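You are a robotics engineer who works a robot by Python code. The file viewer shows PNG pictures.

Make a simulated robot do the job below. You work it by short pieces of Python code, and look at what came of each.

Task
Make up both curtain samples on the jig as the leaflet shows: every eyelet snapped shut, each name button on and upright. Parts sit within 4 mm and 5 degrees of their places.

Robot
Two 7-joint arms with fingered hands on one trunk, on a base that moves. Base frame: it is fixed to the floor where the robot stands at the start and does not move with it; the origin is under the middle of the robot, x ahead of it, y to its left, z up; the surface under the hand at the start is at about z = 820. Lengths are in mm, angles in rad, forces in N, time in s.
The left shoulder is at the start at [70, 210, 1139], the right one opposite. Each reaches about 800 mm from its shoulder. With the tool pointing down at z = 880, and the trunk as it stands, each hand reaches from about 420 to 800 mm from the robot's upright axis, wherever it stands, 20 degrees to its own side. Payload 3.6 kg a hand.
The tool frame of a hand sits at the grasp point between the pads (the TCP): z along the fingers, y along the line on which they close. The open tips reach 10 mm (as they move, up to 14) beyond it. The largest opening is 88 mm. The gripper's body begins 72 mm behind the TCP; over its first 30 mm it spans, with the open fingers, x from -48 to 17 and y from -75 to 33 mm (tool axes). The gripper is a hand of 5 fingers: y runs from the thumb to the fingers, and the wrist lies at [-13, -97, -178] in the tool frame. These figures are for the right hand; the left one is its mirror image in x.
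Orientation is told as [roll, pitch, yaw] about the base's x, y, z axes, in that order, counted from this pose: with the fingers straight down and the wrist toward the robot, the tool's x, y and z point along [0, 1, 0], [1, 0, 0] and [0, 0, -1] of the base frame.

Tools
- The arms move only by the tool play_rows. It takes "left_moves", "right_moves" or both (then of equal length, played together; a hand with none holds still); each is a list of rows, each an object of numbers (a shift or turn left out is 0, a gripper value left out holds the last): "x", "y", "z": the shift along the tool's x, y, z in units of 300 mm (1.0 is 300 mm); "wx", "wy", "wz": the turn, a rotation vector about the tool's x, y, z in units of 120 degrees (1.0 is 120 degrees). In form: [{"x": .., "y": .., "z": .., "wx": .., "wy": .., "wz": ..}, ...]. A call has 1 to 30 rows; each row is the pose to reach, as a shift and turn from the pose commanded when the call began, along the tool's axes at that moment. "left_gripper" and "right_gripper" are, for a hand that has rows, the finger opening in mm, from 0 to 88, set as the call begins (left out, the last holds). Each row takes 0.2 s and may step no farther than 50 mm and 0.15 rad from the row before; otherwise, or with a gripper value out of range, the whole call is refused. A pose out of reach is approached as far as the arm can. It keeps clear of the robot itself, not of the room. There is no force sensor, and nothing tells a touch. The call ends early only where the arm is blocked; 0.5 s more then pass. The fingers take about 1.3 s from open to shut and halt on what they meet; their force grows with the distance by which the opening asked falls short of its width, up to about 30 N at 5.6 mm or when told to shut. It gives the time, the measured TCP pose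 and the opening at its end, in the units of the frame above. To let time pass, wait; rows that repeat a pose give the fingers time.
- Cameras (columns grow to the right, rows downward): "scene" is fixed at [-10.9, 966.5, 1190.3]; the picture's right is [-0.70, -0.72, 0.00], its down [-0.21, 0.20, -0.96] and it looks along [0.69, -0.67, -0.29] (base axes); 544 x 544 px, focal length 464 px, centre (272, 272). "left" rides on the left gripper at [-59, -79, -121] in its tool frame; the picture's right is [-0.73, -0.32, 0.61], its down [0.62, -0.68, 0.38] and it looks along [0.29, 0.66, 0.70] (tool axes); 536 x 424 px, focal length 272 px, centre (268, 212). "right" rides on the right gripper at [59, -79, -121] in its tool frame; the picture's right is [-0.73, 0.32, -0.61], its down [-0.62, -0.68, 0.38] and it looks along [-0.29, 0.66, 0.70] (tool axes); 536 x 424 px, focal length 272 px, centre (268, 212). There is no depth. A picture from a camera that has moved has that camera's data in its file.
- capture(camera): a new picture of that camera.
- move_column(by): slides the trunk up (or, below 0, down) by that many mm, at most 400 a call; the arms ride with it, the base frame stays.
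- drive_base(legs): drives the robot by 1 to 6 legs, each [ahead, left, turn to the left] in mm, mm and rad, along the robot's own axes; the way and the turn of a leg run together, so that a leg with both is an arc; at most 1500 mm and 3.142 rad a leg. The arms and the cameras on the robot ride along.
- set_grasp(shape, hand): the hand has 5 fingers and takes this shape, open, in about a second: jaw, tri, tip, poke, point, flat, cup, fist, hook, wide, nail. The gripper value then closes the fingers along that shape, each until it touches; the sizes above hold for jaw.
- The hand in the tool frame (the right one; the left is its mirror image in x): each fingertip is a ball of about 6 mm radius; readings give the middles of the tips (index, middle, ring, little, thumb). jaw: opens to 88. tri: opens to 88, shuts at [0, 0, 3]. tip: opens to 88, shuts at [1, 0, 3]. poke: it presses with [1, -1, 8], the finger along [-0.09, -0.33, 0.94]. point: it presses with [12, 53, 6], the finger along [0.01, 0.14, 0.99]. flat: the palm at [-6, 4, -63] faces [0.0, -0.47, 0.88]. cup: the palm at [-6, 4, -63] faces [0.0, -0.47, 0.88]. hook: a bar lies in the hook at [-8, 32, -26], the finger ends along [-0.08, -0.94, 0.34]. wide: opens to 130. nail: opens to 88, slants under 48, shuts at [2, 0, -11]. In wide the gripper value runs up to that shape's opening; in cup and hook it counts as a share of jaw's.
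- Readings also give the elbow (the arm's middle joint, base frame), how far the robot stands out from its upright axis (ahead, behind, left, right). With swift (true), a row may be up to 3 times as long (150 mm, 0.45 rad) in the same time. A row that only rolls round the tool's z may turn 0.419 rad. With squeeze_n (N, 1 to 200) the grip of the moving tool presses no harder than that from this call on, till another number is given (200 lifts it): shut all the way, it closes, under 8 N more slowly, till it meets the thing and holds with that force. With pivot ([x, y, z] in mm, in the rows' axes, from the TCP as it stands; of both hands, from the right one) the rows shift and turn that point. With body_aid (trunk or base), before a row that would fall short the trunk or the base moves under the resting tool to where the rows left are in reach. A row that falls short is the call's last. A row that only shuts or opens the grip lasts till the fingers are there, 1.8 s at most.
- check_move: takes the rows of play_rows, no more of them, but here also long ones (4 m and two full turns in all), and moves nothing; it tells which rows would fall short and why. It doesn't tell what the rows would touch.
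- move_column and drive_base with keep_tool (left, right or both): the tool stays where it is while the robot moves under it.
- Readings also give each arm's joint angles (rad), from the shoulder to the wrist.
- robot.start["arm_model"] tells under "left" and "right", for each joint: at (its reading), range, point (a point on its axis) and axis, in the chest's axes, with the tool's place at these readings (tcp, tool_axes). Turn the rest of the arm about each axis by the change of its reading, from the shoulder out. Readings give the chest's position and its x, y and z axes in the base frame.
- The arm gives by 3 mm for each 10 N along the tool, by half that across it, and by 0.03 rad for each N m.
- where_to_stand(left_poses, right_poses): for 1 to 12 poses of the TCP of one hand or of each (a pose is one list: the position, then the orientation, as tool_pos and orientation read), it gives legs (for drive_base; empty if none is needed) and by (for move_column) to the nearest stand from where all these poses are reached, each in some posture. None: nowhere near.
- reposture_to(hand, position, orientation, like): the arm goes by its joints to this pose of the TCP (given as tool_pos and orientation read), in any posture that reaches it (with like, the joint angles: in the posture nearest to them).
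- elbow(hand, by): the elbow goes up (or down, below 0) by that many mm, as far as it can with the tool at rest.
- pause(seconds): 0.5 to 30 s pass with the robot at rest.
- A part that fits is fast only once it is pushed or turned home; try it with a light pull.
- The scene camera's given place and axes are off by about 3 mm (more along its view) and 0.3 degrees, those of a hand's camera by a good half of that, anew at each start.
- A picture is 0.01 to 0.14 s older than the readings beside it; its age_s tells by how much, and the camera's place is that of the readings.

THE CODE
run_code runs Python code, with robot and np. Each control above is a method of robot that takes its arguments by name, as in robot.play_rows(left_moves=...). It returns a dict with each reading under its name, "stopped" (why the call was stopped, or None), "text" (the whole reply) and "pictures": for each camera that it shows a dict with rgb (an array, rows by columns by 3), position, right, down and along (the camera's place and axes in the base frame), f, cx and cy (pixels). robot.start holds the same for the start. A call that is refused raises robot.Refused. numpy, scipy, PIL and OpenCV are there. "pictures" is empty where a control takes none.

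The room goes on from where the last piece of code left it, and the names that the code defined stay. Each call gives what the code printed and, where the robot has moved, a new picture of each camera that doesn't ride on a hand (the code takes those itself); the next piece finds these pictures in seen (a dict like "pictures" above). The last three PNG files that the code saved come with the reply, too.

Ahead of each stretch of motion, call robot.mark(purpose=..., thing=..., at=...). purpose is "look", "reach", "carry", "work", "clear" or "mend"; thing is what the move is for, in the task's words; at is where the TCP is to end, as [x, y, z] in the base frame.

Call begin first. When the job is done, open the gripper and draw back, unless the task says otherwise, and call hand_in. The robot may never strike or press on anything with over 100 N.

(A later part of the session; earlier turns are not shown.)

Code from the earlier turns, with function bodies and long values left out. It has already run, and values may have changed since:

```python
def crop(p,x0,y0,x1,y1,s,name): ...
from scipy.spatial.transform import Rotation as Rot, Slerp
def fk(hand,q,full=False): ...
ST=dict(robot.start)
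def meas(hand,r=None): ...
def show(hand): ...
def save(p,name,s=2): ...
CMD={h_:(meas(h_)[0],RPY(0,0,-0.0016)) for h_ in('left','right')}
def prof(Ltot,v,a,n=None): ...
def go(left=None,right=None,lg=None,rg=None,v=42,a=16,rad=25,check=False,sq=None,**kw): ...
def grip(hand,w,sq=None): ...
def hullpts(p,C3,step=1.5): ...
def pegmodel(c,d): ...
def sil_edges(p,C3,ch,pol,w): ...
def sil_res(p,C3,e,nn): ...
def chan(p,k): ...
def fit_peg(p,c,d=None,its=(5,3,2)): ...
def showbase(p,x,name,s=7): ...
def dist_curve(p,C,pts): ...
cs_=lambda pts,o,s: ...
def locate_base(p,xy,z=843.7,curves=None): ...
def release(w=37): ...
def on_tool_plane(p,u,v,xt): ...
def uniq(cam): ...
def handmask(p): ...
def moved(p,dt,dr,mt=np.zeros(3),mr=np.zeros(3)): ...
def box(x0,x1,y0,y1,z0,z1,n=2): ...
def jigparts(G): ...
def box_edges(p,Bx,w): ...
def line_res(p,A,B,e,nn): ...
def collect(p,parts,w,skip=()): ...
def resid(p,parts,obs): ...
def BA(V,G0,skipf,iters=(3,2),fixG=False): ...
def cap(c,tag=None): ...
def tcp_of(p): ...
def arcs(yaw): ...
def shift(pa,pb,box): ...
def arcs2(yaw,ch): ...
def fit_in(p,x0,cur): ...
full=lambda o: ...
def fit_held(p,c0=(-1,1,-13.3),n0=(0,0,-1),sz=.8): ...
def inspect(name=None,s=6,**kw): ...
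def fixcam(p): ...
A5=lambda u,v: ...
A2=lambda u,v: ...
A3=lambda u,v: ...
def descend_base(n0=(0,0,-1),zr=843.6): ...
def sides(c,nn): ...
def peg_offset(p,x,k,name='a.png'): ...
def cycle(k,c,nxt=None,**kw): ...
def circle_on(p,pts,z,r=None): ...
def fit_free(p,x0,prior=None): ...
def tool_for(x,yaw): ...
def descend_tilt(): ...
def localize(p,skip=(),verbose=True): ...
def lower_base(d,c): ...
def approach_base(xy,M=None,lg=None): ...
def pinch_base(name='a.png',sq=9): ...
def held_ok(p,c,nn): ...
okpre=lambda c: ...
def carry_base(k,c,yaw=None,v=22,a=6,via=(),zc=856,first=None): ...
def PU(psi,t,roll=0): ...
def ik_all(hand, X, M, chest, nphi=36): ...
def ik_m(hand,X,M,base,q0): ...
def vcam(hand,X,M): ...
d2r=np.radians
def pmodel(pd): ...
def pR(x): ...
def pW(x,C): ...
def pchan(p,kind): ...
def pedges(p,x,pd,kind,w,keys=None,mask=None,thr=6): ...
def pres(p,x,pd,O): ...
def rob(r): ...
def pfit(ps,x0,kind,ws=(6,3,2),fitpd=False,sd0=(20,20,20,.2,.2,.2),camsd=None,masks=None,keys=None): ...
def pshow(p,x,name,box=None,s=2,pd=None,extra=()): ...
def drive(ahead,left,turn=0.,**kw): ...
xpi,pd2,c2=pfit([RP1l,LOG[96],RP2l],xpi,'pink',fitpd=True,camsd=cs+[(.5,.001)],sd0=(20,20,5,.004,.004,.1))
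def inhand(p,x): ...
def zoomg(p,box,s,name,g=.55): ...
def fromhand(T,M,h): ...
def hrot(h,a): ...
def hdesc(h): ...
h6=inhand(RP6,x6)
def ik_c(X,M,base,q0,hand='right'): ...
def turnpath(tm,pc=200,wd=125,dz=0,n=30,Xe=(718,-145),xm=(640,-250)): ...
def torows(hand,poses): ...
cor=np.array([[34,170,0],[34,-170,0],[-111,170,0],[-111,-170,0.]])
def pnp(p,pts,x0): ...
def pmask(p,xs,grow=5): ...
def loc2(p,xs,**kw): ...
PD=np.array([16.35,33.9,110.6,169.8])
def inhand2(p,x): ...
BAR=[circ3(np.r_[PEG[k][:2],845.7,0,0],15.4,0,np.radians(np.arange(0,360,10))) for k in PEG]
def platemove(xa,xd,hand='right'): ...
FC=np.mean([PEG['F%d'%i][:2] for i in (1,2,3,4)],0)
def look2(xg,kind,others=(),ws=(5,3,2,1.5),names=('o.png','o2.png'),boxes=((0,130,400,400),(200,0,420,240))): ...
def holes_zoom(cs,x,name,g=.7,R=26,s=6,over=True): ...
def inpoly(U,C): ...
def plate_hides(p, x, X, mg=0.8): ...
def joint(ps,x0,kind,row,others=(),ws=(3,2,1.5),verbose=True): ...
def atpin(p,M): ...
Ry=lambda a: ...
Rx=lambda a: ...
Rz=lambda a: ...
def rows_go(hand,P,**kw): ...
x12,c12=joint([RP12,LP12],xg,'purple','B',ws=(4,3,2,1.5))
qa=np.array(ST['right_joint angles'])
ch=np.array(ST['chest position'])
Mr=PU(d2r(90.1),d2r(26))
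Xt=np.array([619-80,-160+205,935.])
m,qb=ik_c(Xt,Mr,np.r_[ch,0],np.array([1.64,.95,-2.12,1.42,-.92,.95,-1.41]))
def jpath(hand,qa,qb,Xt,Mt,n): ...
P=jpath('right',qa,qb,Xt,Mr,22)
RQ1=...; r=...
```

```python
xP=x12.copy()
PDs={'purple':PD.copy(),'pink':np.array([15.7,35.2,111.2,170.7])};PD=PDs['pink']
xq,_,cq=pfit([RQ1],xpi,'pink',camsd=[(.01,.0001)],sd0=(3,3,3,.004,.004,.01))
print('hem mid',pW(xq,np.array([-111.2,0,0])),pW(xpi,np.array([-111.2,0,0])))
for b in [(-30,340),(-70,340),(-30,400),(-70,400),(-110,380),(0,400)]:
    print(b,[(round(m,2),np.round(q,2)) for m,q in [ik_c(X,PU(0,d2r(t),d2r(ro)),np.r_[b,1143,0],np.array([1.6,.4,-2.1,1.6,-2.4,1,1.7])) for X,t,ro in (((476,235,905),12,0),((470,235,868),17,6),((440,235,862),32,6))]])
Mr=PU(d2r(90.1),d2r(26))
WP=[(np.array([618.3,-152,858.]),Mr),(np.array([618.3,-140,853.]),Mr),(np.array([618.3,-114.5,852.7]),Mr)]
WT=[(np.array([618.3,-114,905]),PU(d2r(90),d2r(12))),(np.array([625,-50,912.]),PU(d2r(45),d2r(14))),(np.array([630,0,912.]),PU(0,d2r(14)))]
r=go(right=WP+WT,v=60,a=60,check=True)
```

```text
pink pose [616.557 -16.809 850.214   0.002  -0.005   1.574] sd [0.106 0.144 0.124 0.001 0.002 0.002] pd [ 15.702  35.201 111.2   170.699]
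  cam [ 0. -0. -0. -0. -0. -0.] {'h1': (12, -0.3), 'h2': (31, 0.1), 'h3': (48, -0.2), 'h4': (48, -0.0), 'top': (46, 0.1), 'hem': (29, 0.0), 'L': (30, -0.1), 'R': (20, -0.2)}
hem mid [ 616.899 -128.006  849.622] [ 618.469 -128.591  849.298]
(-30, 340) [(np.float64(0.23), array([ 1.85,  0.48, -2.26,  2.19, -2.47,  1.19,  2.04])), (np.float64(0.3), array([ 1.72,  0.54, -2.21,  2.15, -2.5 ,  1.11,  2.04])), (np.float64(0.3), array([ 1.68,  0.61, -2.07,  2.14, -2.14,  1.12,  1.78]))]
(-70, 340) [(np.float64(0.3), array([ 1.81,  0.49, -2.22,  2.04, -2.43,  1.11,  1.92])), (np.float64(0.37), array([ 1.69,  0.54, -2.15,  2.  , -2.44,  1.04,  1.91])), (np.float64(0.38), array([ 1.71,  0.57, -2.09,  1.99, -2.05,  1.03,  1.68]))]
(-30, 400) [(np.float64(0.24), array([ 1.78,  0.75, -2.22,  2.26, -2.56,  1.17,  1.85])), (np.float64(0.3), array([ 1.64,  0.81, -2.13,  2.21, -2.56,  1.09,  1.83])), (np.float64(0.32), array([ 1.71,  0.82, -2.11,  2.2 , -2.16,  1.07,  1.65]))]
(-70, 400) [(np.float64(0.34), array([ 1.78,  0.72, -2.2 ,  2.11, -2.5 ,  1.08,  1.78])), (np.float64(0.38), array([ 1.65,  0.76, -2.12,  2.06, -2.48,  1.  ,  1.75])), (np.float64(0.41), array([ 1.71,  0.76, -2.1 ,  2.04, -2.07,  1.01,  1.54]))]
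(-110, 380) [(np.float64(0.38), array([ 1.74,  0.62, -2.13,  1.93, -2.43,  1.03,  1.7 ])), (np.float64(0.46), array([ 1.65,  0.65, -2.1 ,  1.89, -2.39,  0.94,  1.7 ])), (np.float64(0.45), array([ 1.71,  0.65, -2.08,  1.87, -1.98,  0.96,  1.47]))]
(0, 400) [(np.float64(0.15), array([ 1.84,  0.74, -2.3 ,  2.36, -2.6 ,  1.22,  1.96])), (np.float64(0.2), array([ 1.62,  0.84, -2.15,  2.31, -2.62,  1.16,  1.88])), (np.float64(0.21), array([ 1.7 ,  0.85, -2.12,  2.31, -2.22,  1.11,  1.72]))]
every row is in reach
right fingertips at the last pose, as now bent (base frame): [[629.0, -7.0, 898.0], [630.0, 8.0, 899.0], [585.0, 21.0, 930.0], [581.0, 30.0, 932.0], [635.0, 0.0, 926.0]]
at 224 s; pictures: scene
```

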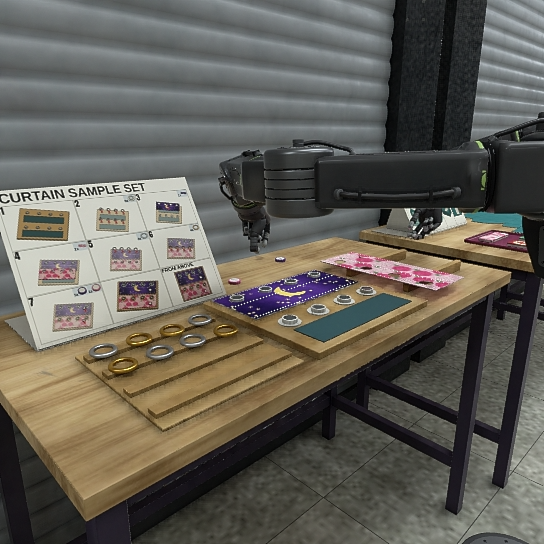

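```python
robot.mark(purpose='reach',thing='pink curtain panel',at=[618,-115,853.5])
WP=[(np.array([618.,-149,858.]),Mr),(np.array([618.,-141,853.5]),Mr),(np.array([618.,-115,853.5]),Mr)]
r=go(right=WP,v=20,a=7,rad=8)
print(ST['right_fingertips'])
RQ2=cap('right')
xq2,_,cq=pfit([RQ2],xq,'pink',camsd=[(.01,.0001)],sd0=(3,3,3,.004,.004,.01));print(hdesc(inhand(RQ2,xq2)))
pshow(RQ2,xq2,'o.png');
```

```text
right n 9 at [ 618.  -115.2  853.1] err [ 0.  -0.2 -0.4] [-0.003 -0.002  0.001] w 16.3 t 226.1
[[6.7, 14.2, 2.9], [-8.0, 12.8, 3.5], [-20.8, -6.7, -47.1], [-29.7, -6.9, -51.9], [-0.3, -14.2, 1.5]]
pink pose [616.456 -16.677 851.363   0.003  -0.004   1.579] sd [0.161 0.189 0.16  0.001 0.002 0.002] pd [ 15.703  35.2   111.2   170.7  ]
  cam [ 0. -0. -0.  0. -0. -0.] {'h1': (25, -0.3), 'h2': (24, -0.0), 'h3': (46, -0.5), 'top': (35, 0.1), 'hem': (23, -0.2), 'L': (9, 0.6)}
pinch in plate [-95.4  -0.4   1.8], rel up-tilt 26.4 deg, yaw 0.27, roll 0.29
at 226 s; pictures: scene, o.png
```

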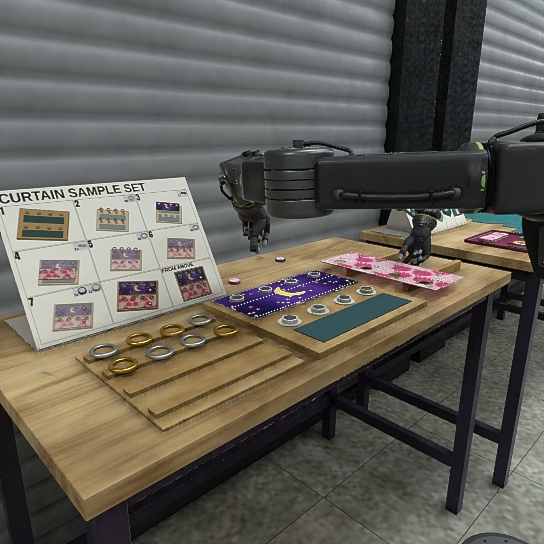

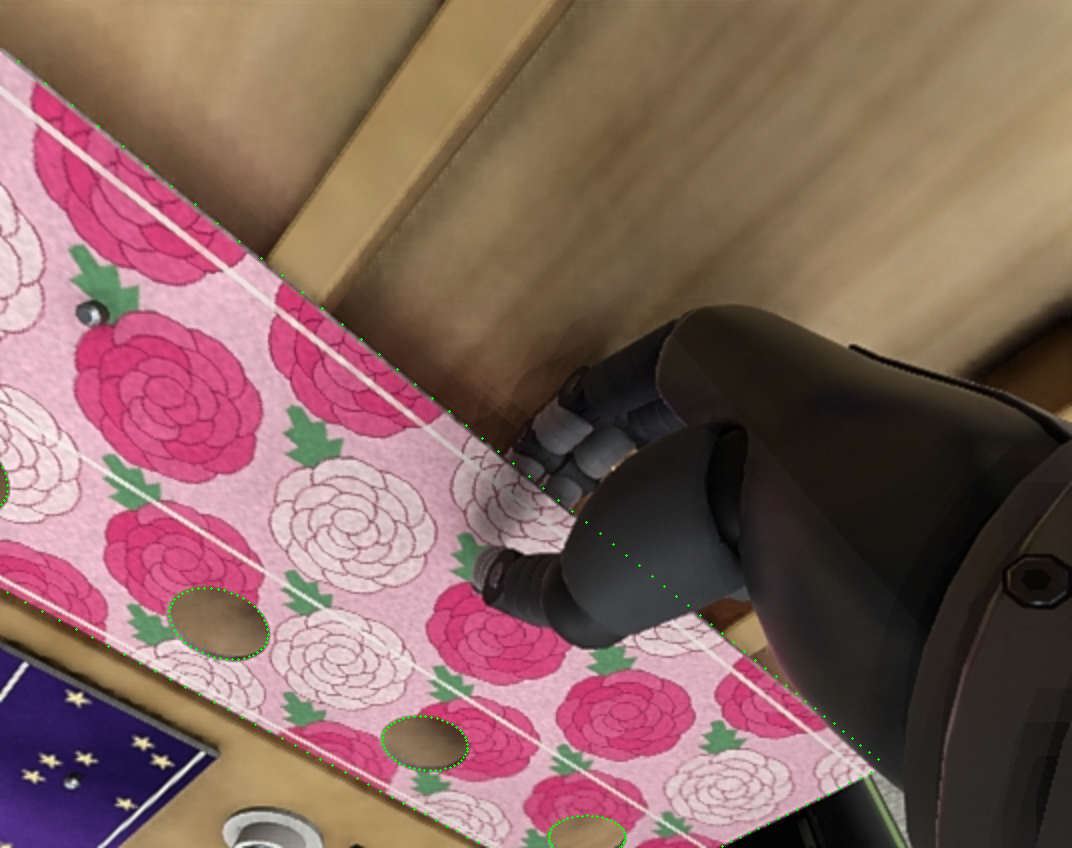

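```python
r=grip('right',0,200)
robot.mark(purpose='carry',thing='pink curtain panel',at=[470,235,862])
WT=[(np.array([618.,-115,905]),PU(d2r(90),d2r(11))),(np.array([625,-55,914.]),PU(d2r(45),d2r(13))),(np.array([630,0,914.]),PU(0,d2r(14)))]
r=go(right=WT,v=34,a=7);show('right');print(ST['right_fingertips'])
RQ3=cap('right');LQ3=cap('left');save(RQ3,'r.png');save(LQ3,'l.png')
```

```text
right w 0.1 [[7.4, 4.0, 3.7], [-6.9, 3.8, 2.8], [-21.5, -6.1, -51.0], [-30.2, -7.3, -55.7], [-0.5, -3.7, 1.8]] [618.0, -115.1, 853.0] t 227.8
right n 21 at [630.8   1.2 914.5] err [0.8 1.2 0.5] [-0.002  0.002  0.006] w 0.1 t 233.0
right [630.8, 1.2, 914.5] [0.008, 1.324, -3.128] w 0.1 q [1.6, 0.707, -1.93, 2.103, -2.45, 1.239, 1.646] elb [405.7, -254.3, 1145.2] chest [89.6, 133.5, 1147.3] t 233.0
[[7.4, 4.0, 3.7], [-7.2, 2.0, 2.5], [-20.9, -3.3, -55.0], [-31.4, -4.3, -59.3], [-0.4, -5.3, 2.6]]
at 233 s; pictures: scene, r.png, l.png
```

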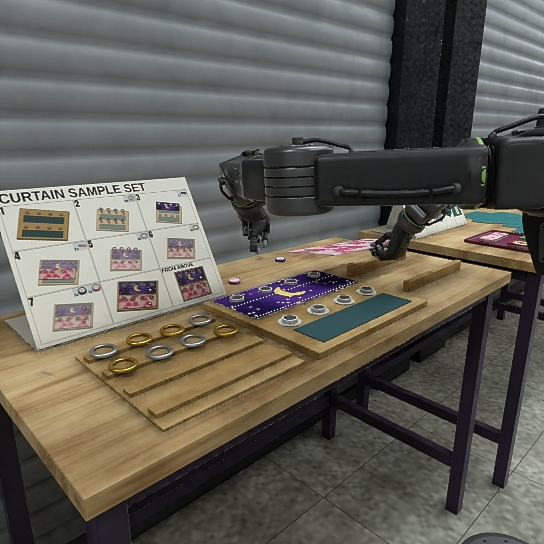

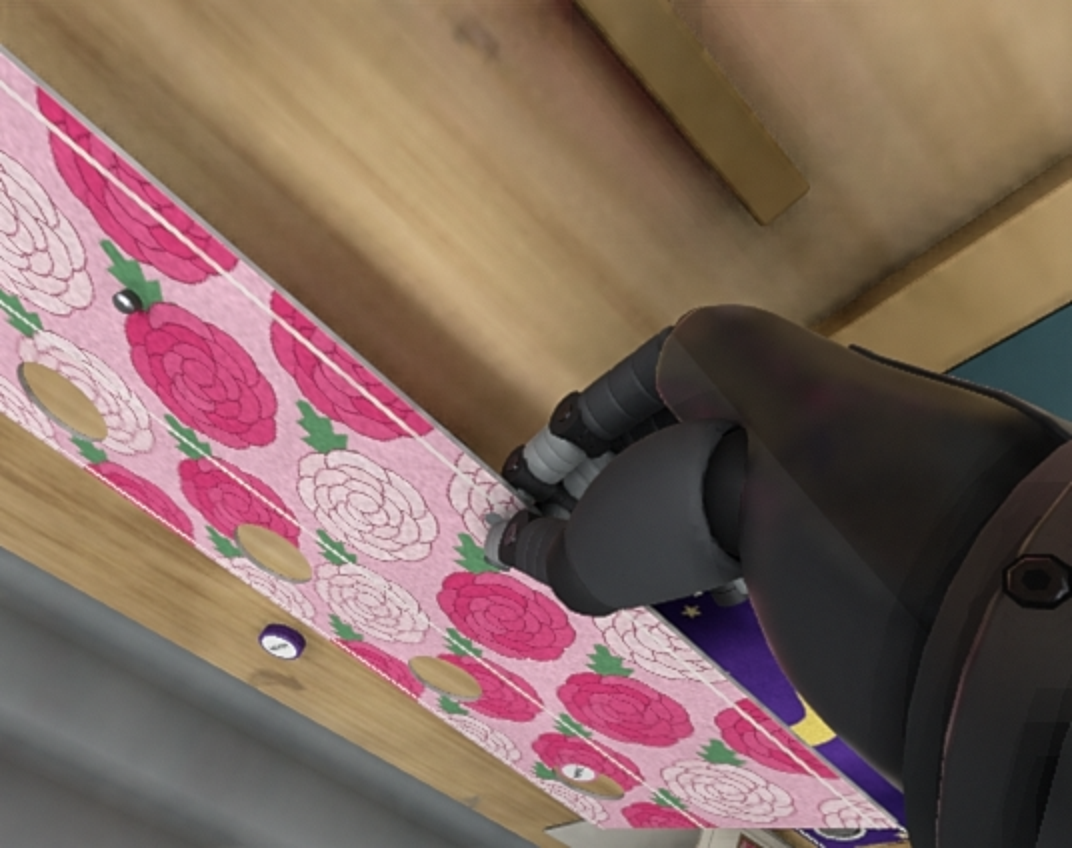

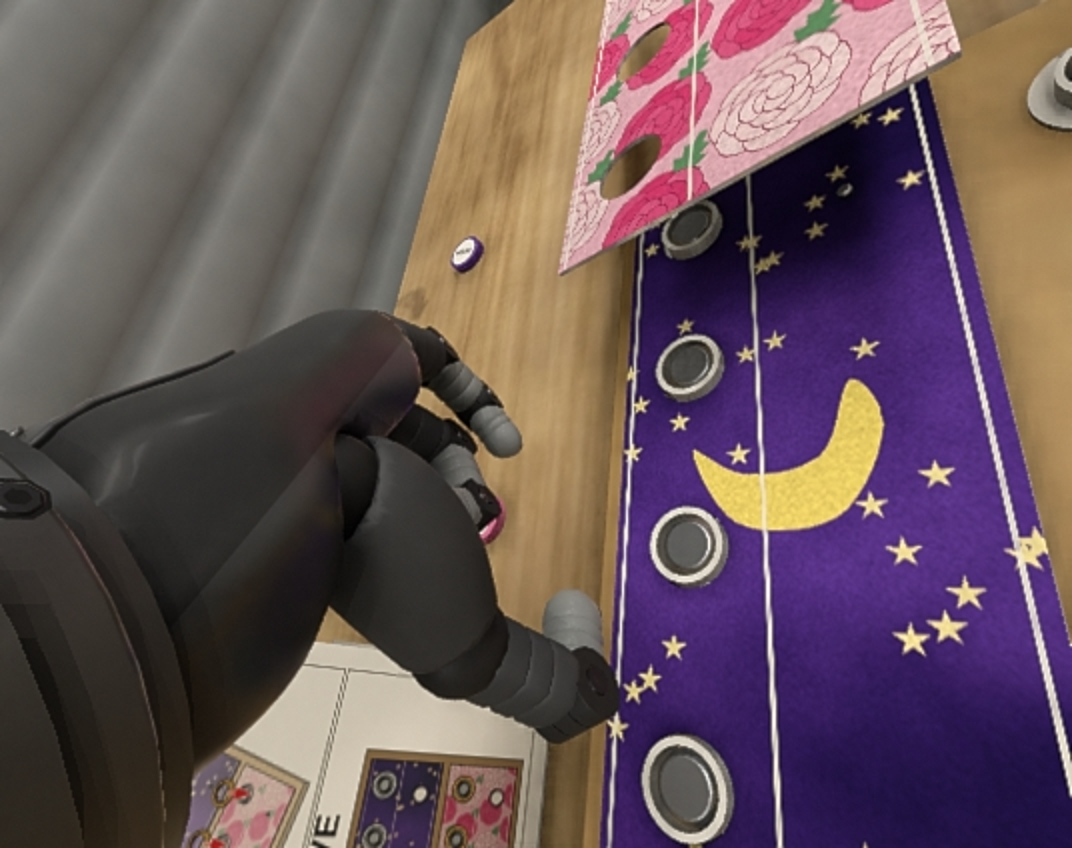

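```python
x0=pnp(RQ3,[((0,127.5,0),(294,392)),((0,42.5,0),(223,339)),((0,-42.5,0),(137,276.5)),((0,-127.5,0),(32,200.5))],fromhand(*tcp_of(RQ3),h6))
xq3,_,c=pfit([RQ3,LQ3],x0,'pink',ws=(8,5,3,2,1.5),camsd=[(.7,.002)]*2,sd0=(15,15,15,.2,.2,.1))
hq=inhand(c[0],xq3);print(hdesc(hq));print(pW(xq3,cor))
if pW(xq3,cor)[:,2].min()>868:
    r=drive(-159,234)
    RQ4=cap('right');LQ4=cap('left');save(RQ4,'r.png');save(LQ4,'l.png');print(ST['right_fingertips'])
```

```text
pink pose [728.836   2.303 903.291   0.062   0.13    0.016] sd [0.59  0.684 0.631 0.002 0.002 0.002] pd [ 15.701  35.2   111.201 170.699]
  cam [ 0.801 -0.386  0.118  0.001  0.001 -0.001] {'h1': (26, -0.1), 'h3': (40, -0.3), 'h4': (34, 0.2), 'top': (48, 0.2), 'hem': (22, 0.1), 'L': (24, -0.2)}
  cam [-0.802  0.388 -0.118 -0.    -0.001 -0.001] {'h1': (37, -0.0), 'h2': (47, 0.0), 'top': (32, -0.1), 'L': (27, -0.1)}
pinch in plate [-96.    0.   -2.3], rel up-tilt 6.7 deg, yaw 0.48, roll 3.59
[[ 761.249  172.506  909.327]
 [ 763.843 -166.844  888.464]
 [ 617.483  170.254  928.069]
 [ 620.077 -169.095  907.207]]
left cmd [568.689 530.837 935.   ] meas [568.758 530.378 935.483]
right cmd [468.36 234.63 914.  ] meas [468.666 235.163 914.314]
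chest [-70.3, 367.6, 1148.3] dyaw -0.00535082938836855 t 235.6
[[7.4, 4.0, 3.7], [-8.2, 2.9, 3.0], [-20.9, -3.3, -55.0], [-31.4, -4.3, -59.3], [-0.4, -5.3, 2.6]]
at 236 s; pictures: scene, r.png, l.png
```

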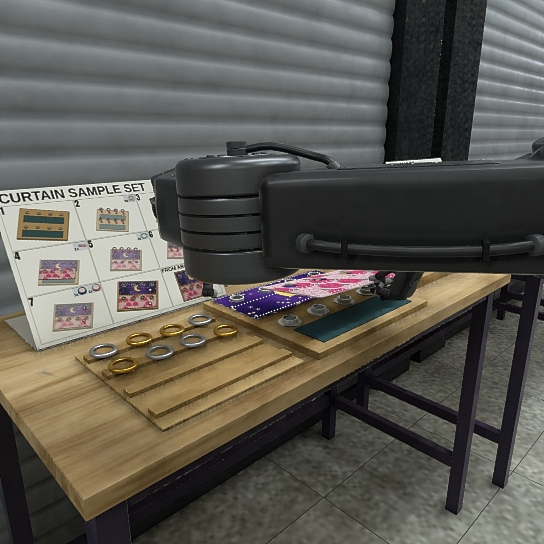

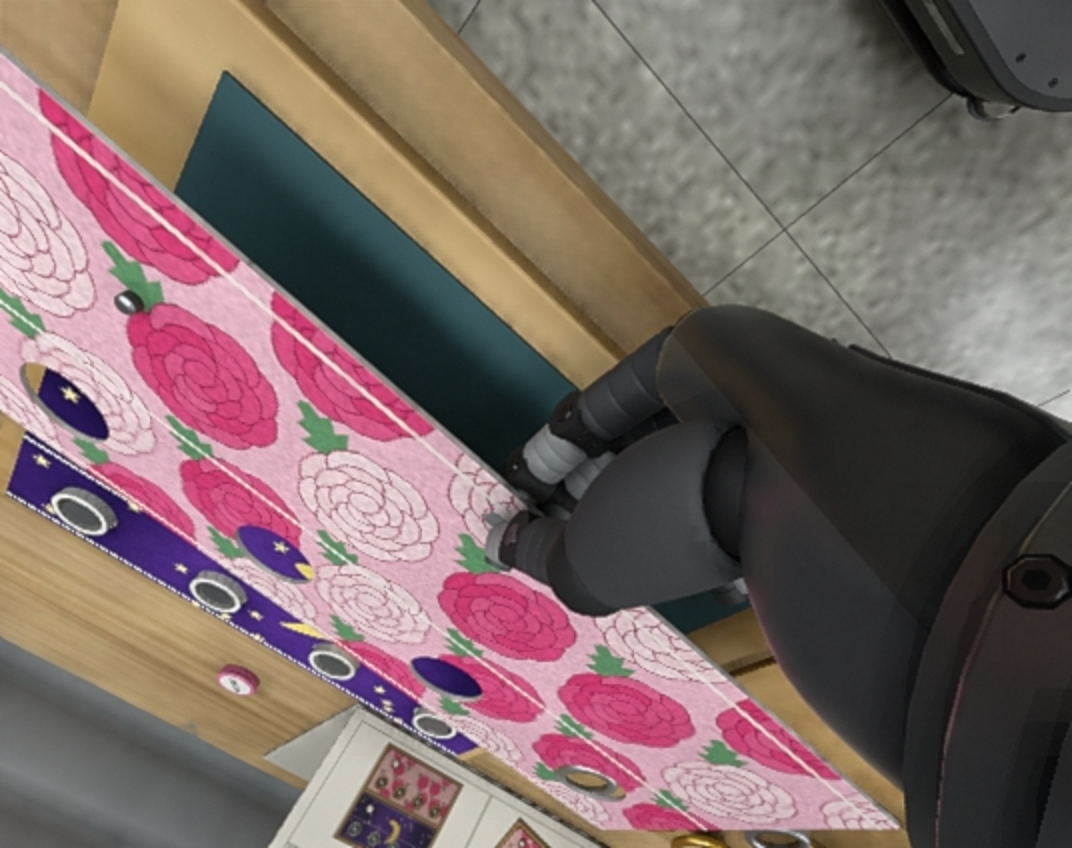

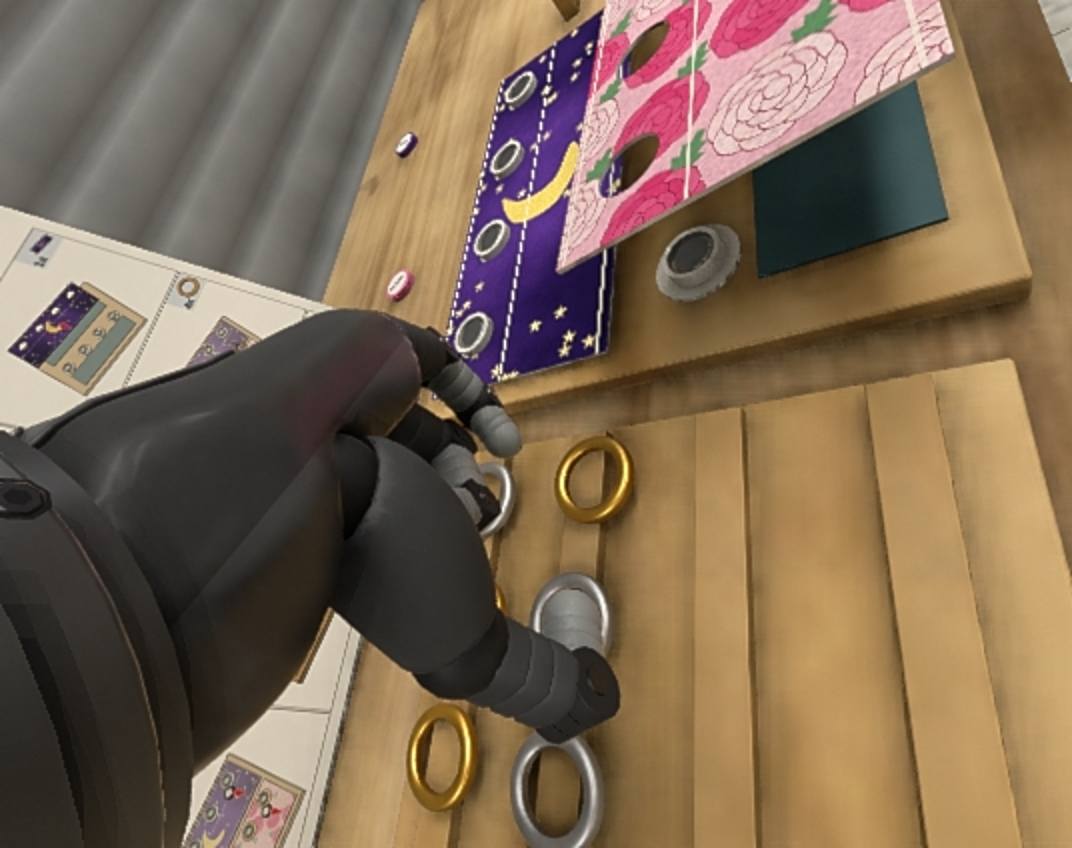

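```python
def pchan(p,kind):
    a=p['rgb'].astype(float);key='_pd'+kind
    if key not in p:
        s=a.sum(2)+40;r,g,b=a[...,0],a[...,1],a[...,2]
        p[key]=(b-g)/s*400 if kind=='purple' else (np.minimum(r,1.3*b)-.4*g+.5*(r-g))*.6
    return p[key]
_,pdk,_=pfit([RQ1,RQ2],xq,'pink',fitpd=True,camsd=[(.7,.002)]*2,sd0=(3,3,3,.004,.004,.01))
PD=PDs['pink']=pdk
xq4,c4=joint([RQ4,LQ4],fromhand(*tcp_of(RQ4),hq),'pink','F',others=[xP],ws=(5,3,2,1.5))
pshow(c4[0],xq4,'o.png',extra=BAR);pshow(c4[1],xq4,'o2.png',(200,0,536,240),3,extra=BAR)
xd=np.r_[FC+[1.5,0],852,0,d2r(13),.002]
w=platemove(xq4,xd);print(w)
```

```text
pink pose [616.642 -16.786 851.206   0.003   0.      1.577] sd [0.599 0.566 0.57  0.002 0.002 0.002] pd [ 16.253  35.037 111.161 170.104]
  cam [-0.041  0.438  0.233  0.001 -0.     0.   ] {'h1': (13, 0.1), 'h2': (28, 0.0), 'h3': (46, 0.0), 'h4': (43, 0.1), 'top': (46, 0.0), 'hem': (29, 0.1), 'L': (30, 0.1), 'R': (17, -0.1)}
  cam [ 0.037 -0.44  -0.286  0.001 -0.    -0.001] {'h1': (24, -0.1), 'h2': (24, 0.1), 'h3': (45, -0.1), 'h4': (4, 0.1), 'top': (35, 0.0), 'hem': (23, -0.3), 'L': (9, 0.2)}
rel [0.21 1.03] z 902.6 rpy [0.059 0.13  0.006] sd [0.201 0.246 0.276 0.001 0.002 0.002]
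 cam [ 1.647  0.144 -2.153 -0.002 -0.004 -0.003] {'h1': (44, 0.1), 'h3': (45, 0.1), 'h4': (42, 0.1), 'hem': (28, -0.0), 'L': (26, -0.0)} [('B2', 12.6, 48, 0.3), ('B3', 12.6, 48, 0.3), ('B4', 12.6, 48, 0.2)]
 cam [ 0.261  0.304 -0.984  0.    -0.     0.001] {'h1': (41, 0.1), 'h2': (41, 0.2), 'L': (24, -0.0)} [('F1', 12.6, 46, -0.0), ('B1', 12.6, 33, 0.3), ('B2', 12.6, 48, 0.3), ('B3', 12.6, 48, 0.4), ('B4', 12.6, 48, 0.4)]
(array([471.234, 233.902, 873.269]), array([[ 0.004, -0.334,  0.943],
       [-0.998, -0.057, -0.016],
       [ 0.059, -0.941, -0.333]]))
at 236 s; pictures: o.png, o2.png
```

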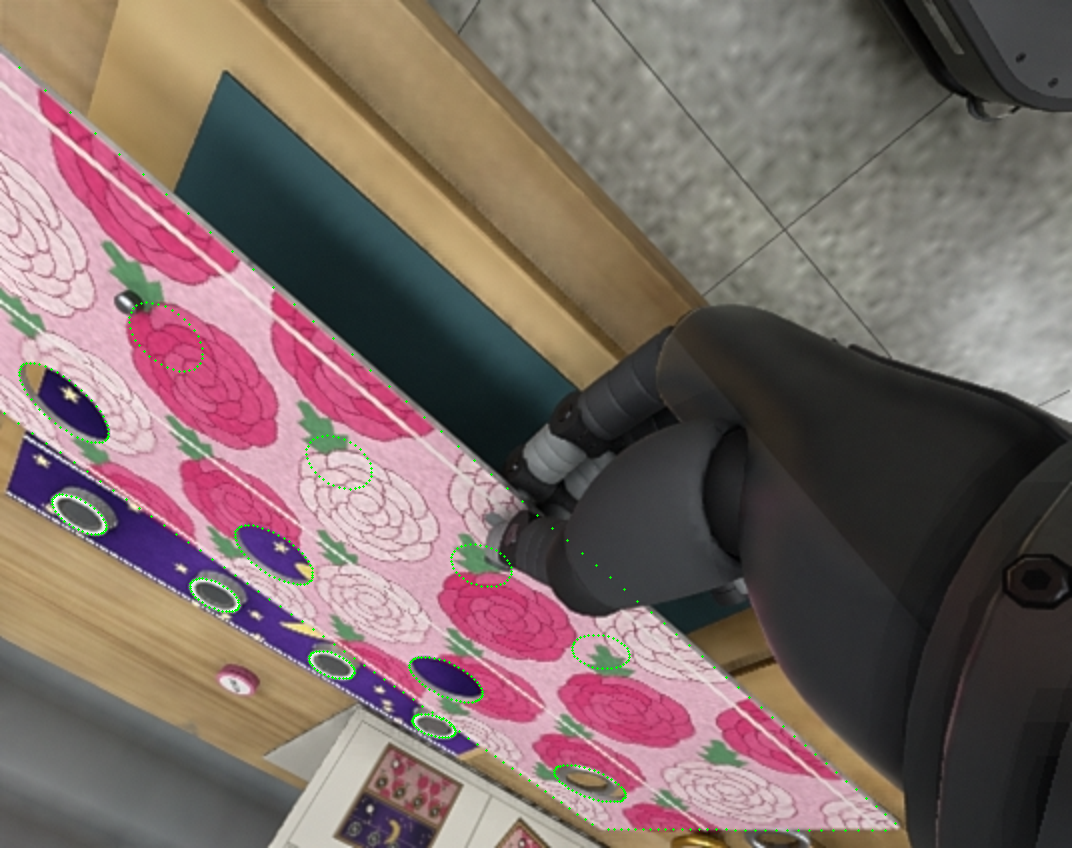

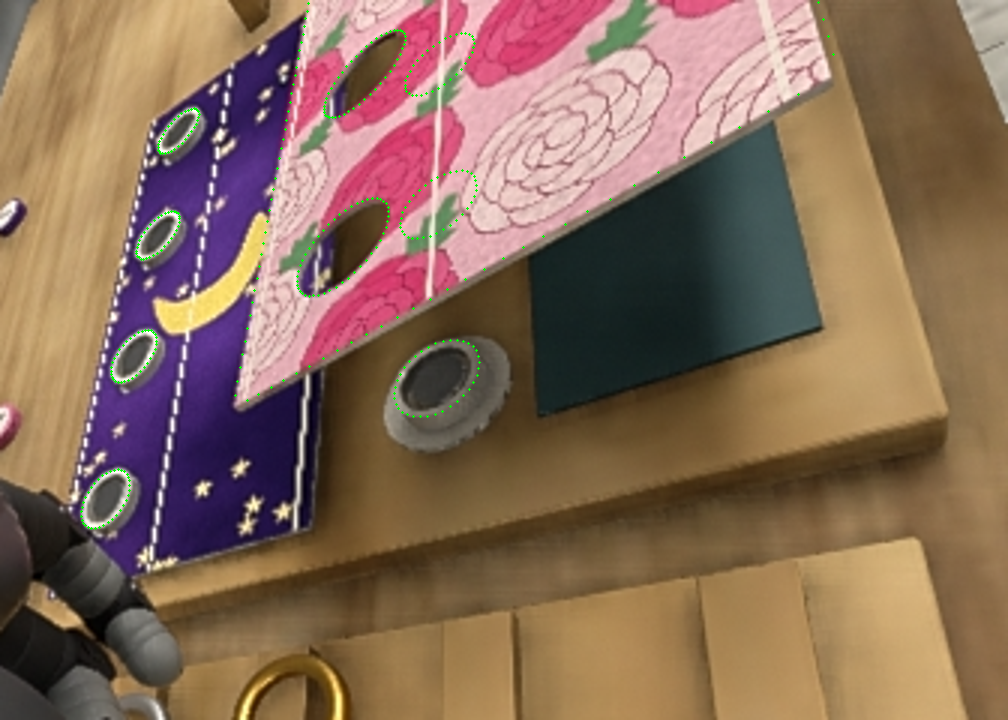

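```python
xd=np.r_[FC+[1.8,0],848,0,d2r(13),.002]
w=platemove(xq4,xd);wa=(w[0]+[0,0,12],w[1])
robot.mark(purpose='carry',thing='pink curtain panel',at=list(w[0]))
r=go(right=[wa,w],v=12,a=4,rad=5);print(ST['right_fingertips'])
RQ5=cap('right');LQ5=cap('left')
xq5,c5=joint([RQ5,LQ5],xd,'pink','F',others=[xP],ws=(5,3,2,1.5))
holes_zoom(c5,xq5,'h.png',g=1);pshow(c5[0],xq5,'o.png',(0,130,400,424),3);pshow(c5[1],xq5,'o2.png',(240,0,500,200),4);
```

```text
right n 7 at [472.6 234.7 869.5] err [1.1 0.8 0.2] [-0.006 -0.002  0.002] w 0.1 t 237.5
[[7.0, 3.1, 3.1], [-8.2, 2.9, 3.0], [-20.9, -3.3, -55.0], [-31.4, -4.3, -59.3], [-0.4, -5.3, 2.6]]
rel [1.51 0.4 ] z 849.1 rpy [-0.022  0.216 -0.001] sd [0.182 0.154 0.143 0.001 0.002 0.001]
 cam [ 0.713 -0.005 -1.406 -0.002 -0.    -0.002] {'h1': (27, 0.0), 'h3': (44, 0.3), 'h4': (43, 0.3), 'hem': (26, 0.2), 'L': (25, 0.2)} [('F1', 12.6, 29, -0.1), ('F1', 15.45, 14, -0.3), ('F3', 12.6, 22, 0.7), ('F4', 12.6, 20, -0.3), ('B2', 12.6, 48, 0.2), ('B3', 12.6, 48, 0.1)]
 cam [-0.27   0.599  0.417  0.001  0.001  0.001] {'h1': (33, -0.2), 'h2': (39, 0.0), 'h3': (43, 0.3), 'hem': (18, -0.1), 'L': (22, 0.6)} [('F1', 12.6, 35, -0.1), ('F1', 15.45, 9, -0.2), ('F2', 12.6, 30, 0.2), ('F3', 12.6, 24, 0.5), ('B1', 12.6, 33, 0.3), ('B2', 12.6, 48, 0.3), ('B3', 12.6, 48, 0.3), ('B4', 12.6, 48, 0.4)]
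at 238 s; pictures: scene, h.png, o.png, o2.png
```

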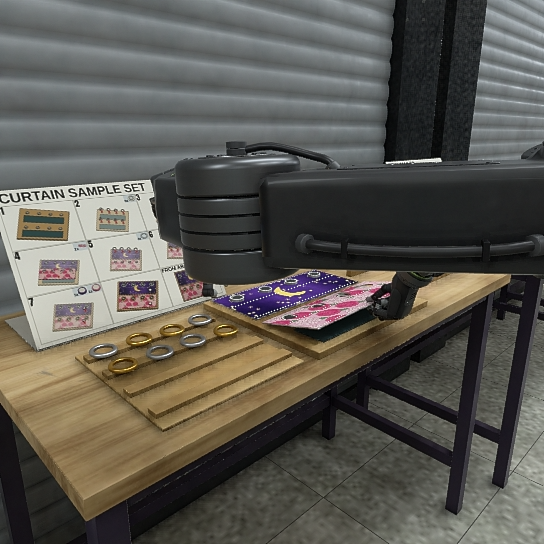

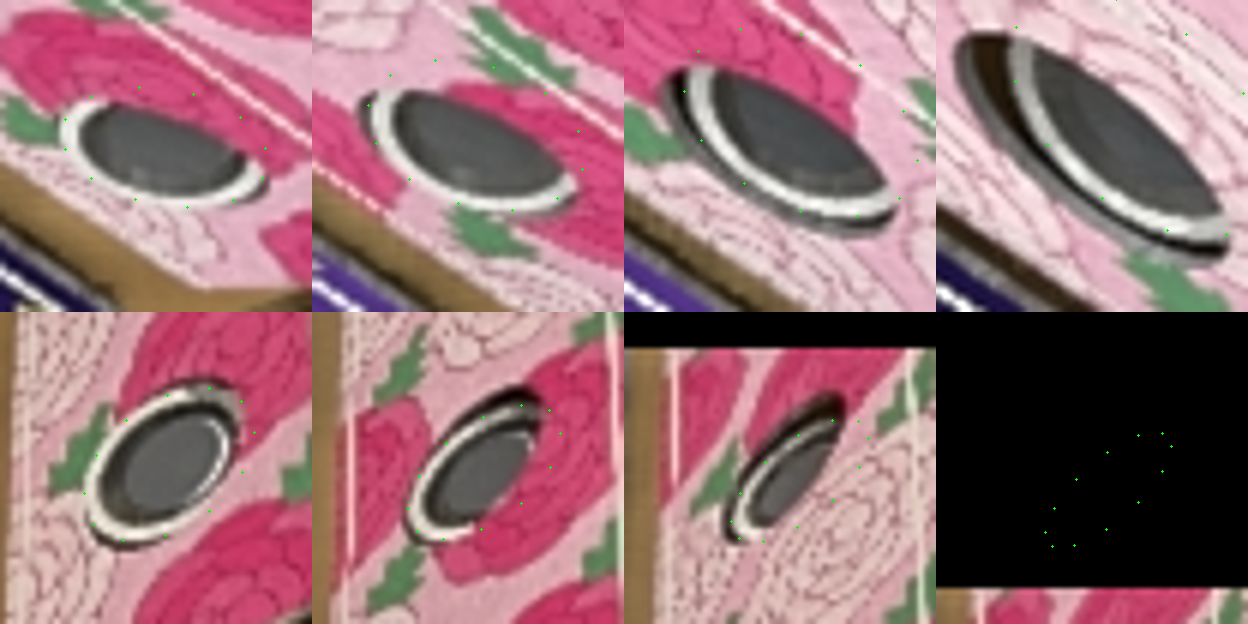

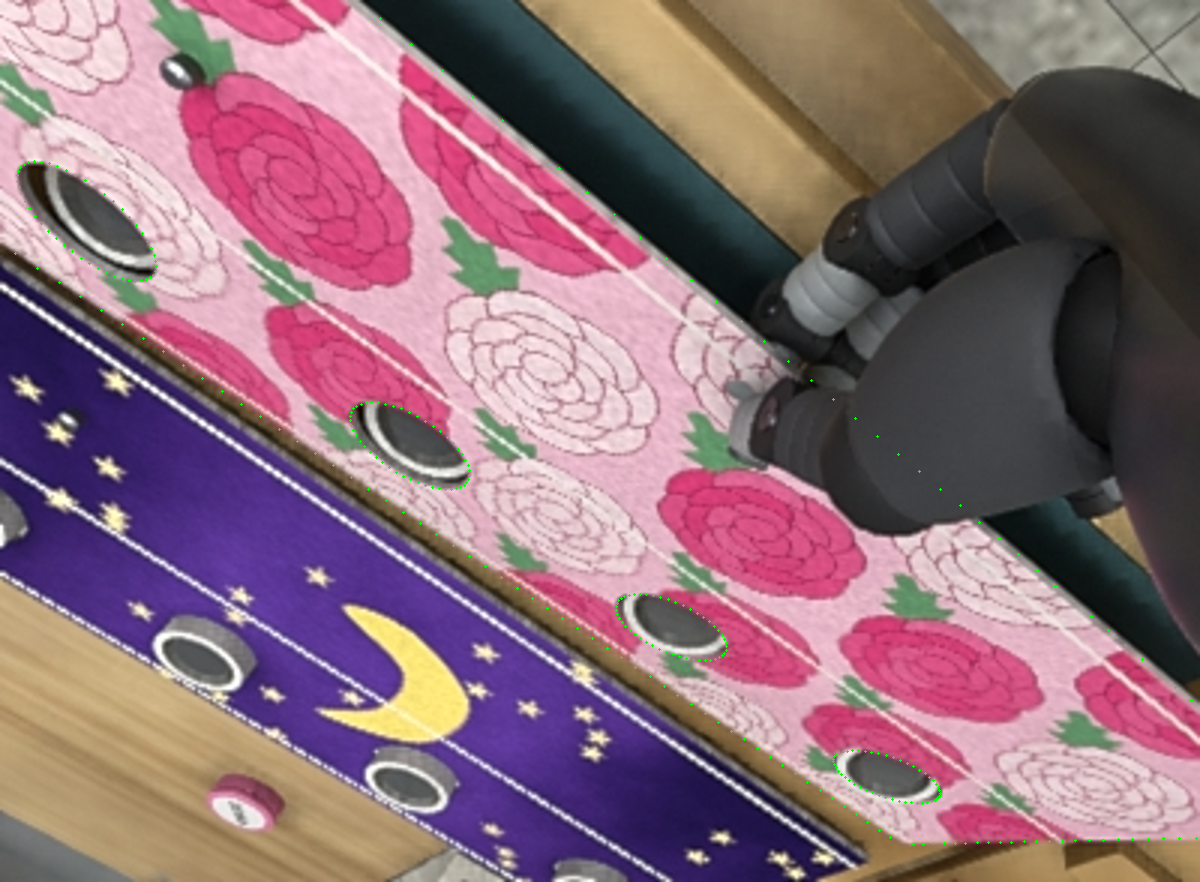

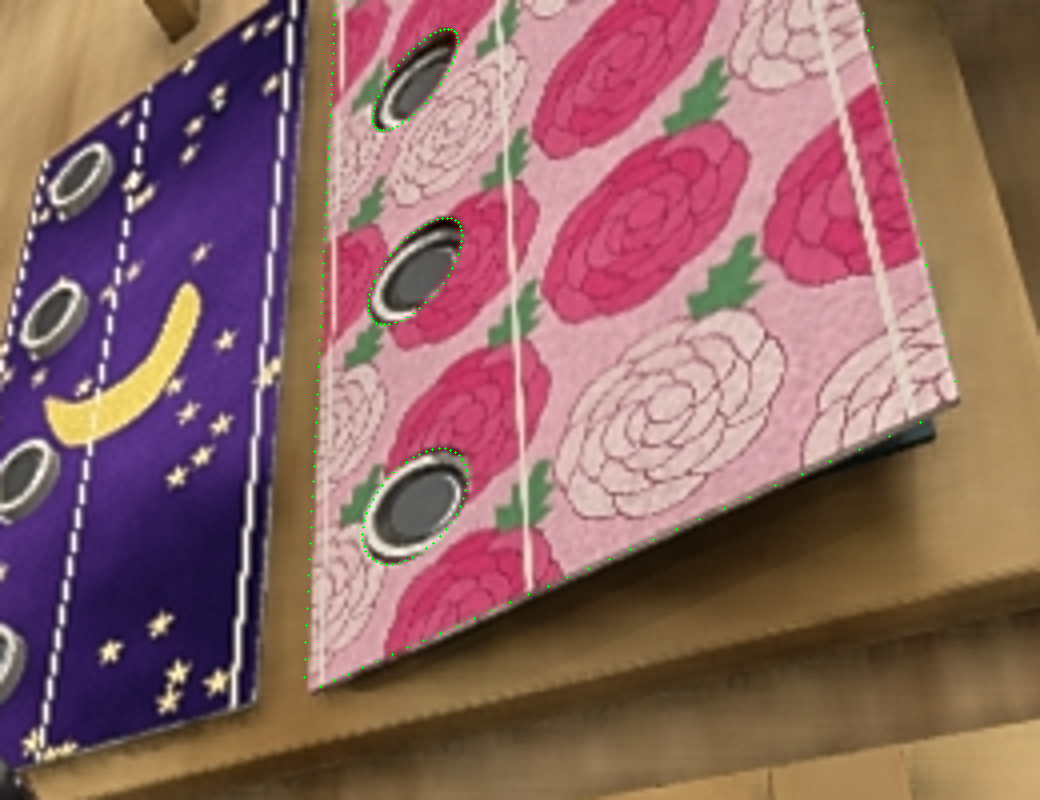

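```python
X,M=CMD['right'];pin=X+3*M[:,2]
M1=Rz(.002)@Rot.from_rotvec(.021*pR(xq5)[:,0]).as_matrix()@M
P=[atpin(pin+[0,-.5,-1.8],M1),atpin(pin+[-1.2,-.5,-3.],M1)]+[atpin(pin+[-1.2-1.4*s,-.5,-3-4.9*s],Ry(d2r(12*s))@M1) for s in (.15,.4,.68,.9,1.)]
robot.mark(purpose='carry',thing='pink curtain panel',at=list(P[-1][0]))
r=rows_go('right',P)
RQ6=cap('right');LQ6=cap('left')
xg=np.r_[FC,843.7,0,d2r(10),.002]
xq6,c6=joint([RQ6,LQ6],xg,'pink','F',others=[xP],ws=(4,3,2,1.5))
holes_zoom(c6,xq6,'h.png',g=1,over=False);save(RQ6,'r.png');crop(LQ6,240,0,500,200,4,'l.png')
```

```text
right at [471.2 233.5 863. ] err [2.  0.1 1.1] [-0.007 -0.007  0.001] w 0.1 [[7.1, 3.9, 3.0], [-8.2, 2.9, 3.0], [-20.9, -3.3, -55.0], [-31.4, -4.3, -59.3], [-1.4, -5.3, 1.3]] t 239.4
rel [ 0.76 -0.18] z 844.8 rpy [-0.005  0.185  0.003] sd [0.194 0.144 0.176 0.002 0.003 0.002]
 cam [ 0.597 -0.732 -0.11  -0.005  0.001 -0.003] {'h1': (17, 0.3), 'h2': (3, 0.8), 'h3': (21, -0.3), 'h4': (14, -0.0), 'hem': (24, 0.1), 'L': (5, 0.3)} [('F1', 12.6, 17, -0.4), ('F2', 12.6, 10, -0.4), ('F2', 15.45, 15, -0.0), ('F3', 12.6, 37, 0.0), ('F3', 15.45, 21, 0.3), ('F4', 12.6, 10, 0.5), ('B3', 12.6, 11, 0.6)]
 cam [ 0.917  0.019 -0.259  0.001  0.001  0.   ] {'h1': (13, 0.2), 'h2': (24, -0.1), 'h3': (23, -0.2), 'hem': (20, -0.0), 'L': (28, 0.3)} [('F1', 12.6, 48, -0.1), ('F1', 15.45, 15, -0.2), ('F2', 12.6, 45, 0.1), ('F2', 15.45, 14, -0.4), ('F3', 12.6, 38, 0.3), ('F3', 15.45, 12, -0.1), ('B1', 12.6, 33, 0.3), ('B2', 12.6, 48, 0.3), ('B3', 12.6, 48, 0.3), ('B4', 12.6, 48, 0.4)]
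at 239 s; pictures: scene, h.png, r.png, l.png
```

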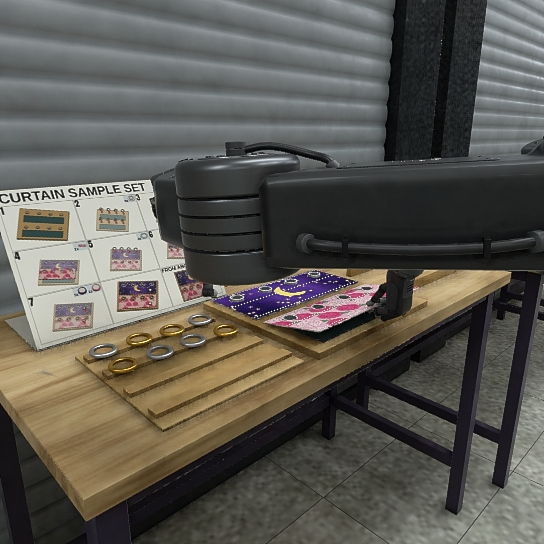

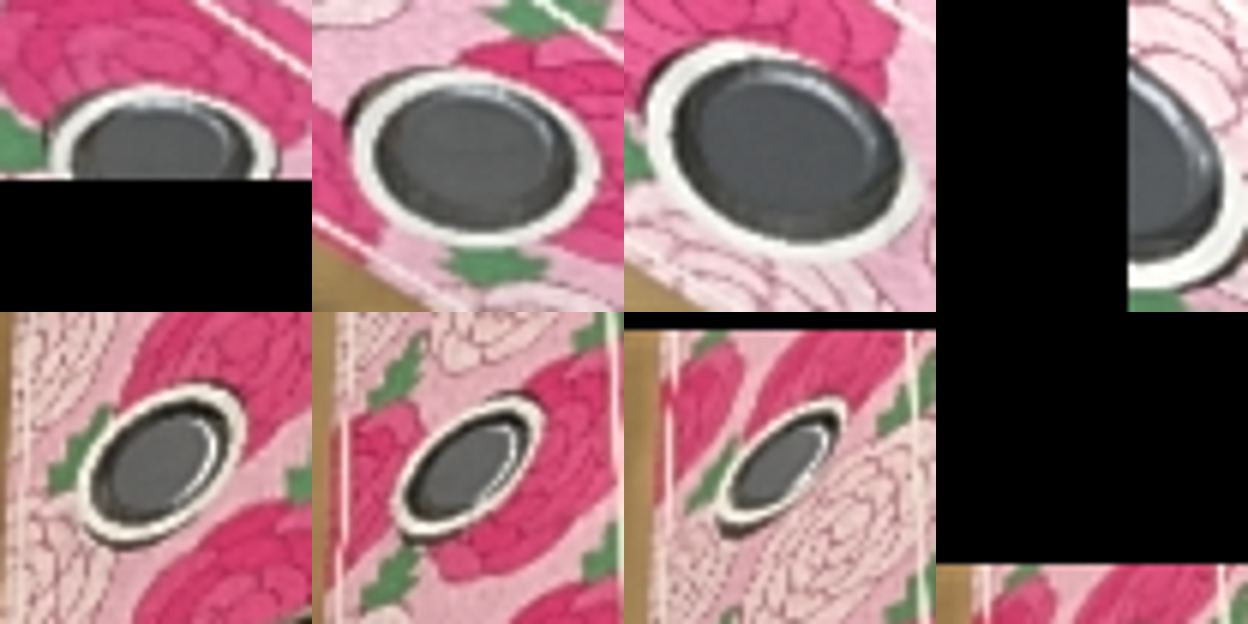

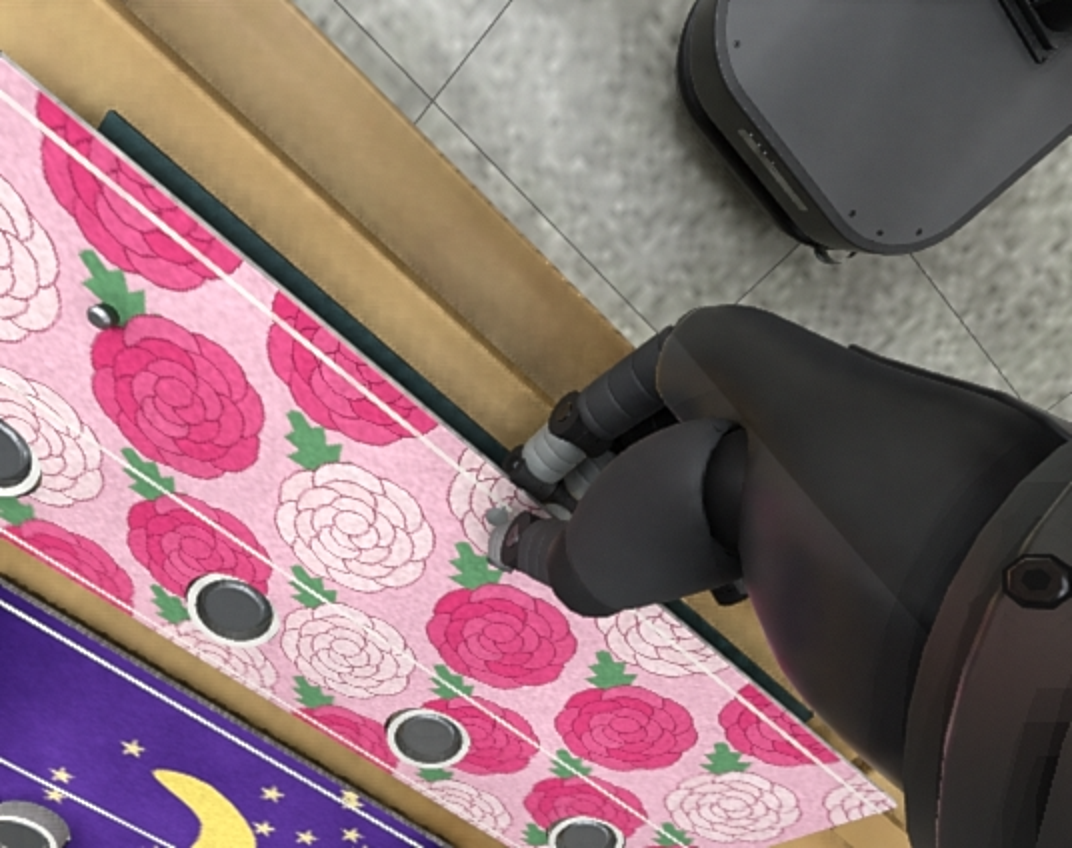

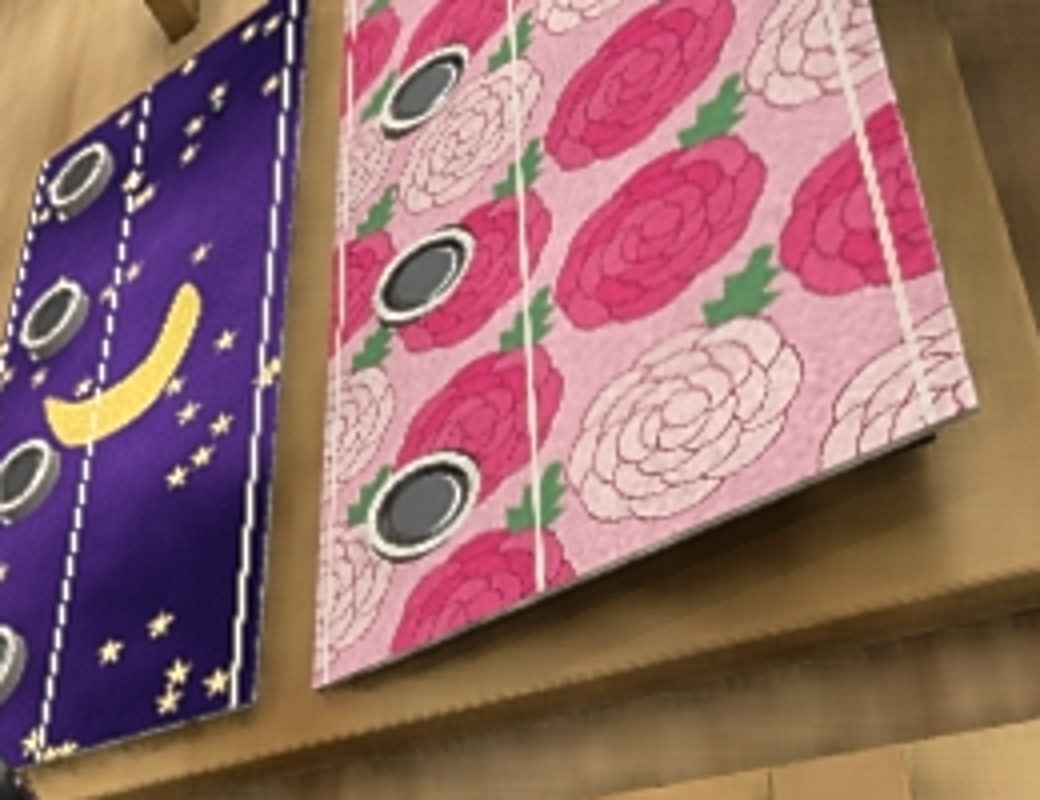

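```python
X,M=CMD['right']
r=rows_go('right',[(X+[-1.3,0,-.5],M),(X+[-1.8,0,-4],M)])
RQ7=cap('right');LQ7=cap('left')
xg=np.r_[FC,842.9,0,d2r(9),.002]
xq7,c7=joint([RQ7,LQ7],xg,'pink','F',others=[xP],ws=(4,3,2,1.5),verbose=False)
holes_zoom(c7,xq7,'h.png',g=1,over=False)
```

```text
right at [468.5 233.9 858.8] err [1.1 0.5 0.9] [-0.007 -0.007  0.001] w 0.1 [[7.1, 3.9, 3.0], [-8.2, 2.9, 3.0], [-20.9, -3.3, -55.0], [-31.4, -4.3, -59.3], [-1.4, -5.3, 1.3]] t 240.2
rel [-0.82 -0.31] z 843.6 rpy [-0.005  0.164 -0.   ] sd [0.175 0.123 0.147 0.001 0.003 0.002]
at 240 s; pictures: scene, h.png
```

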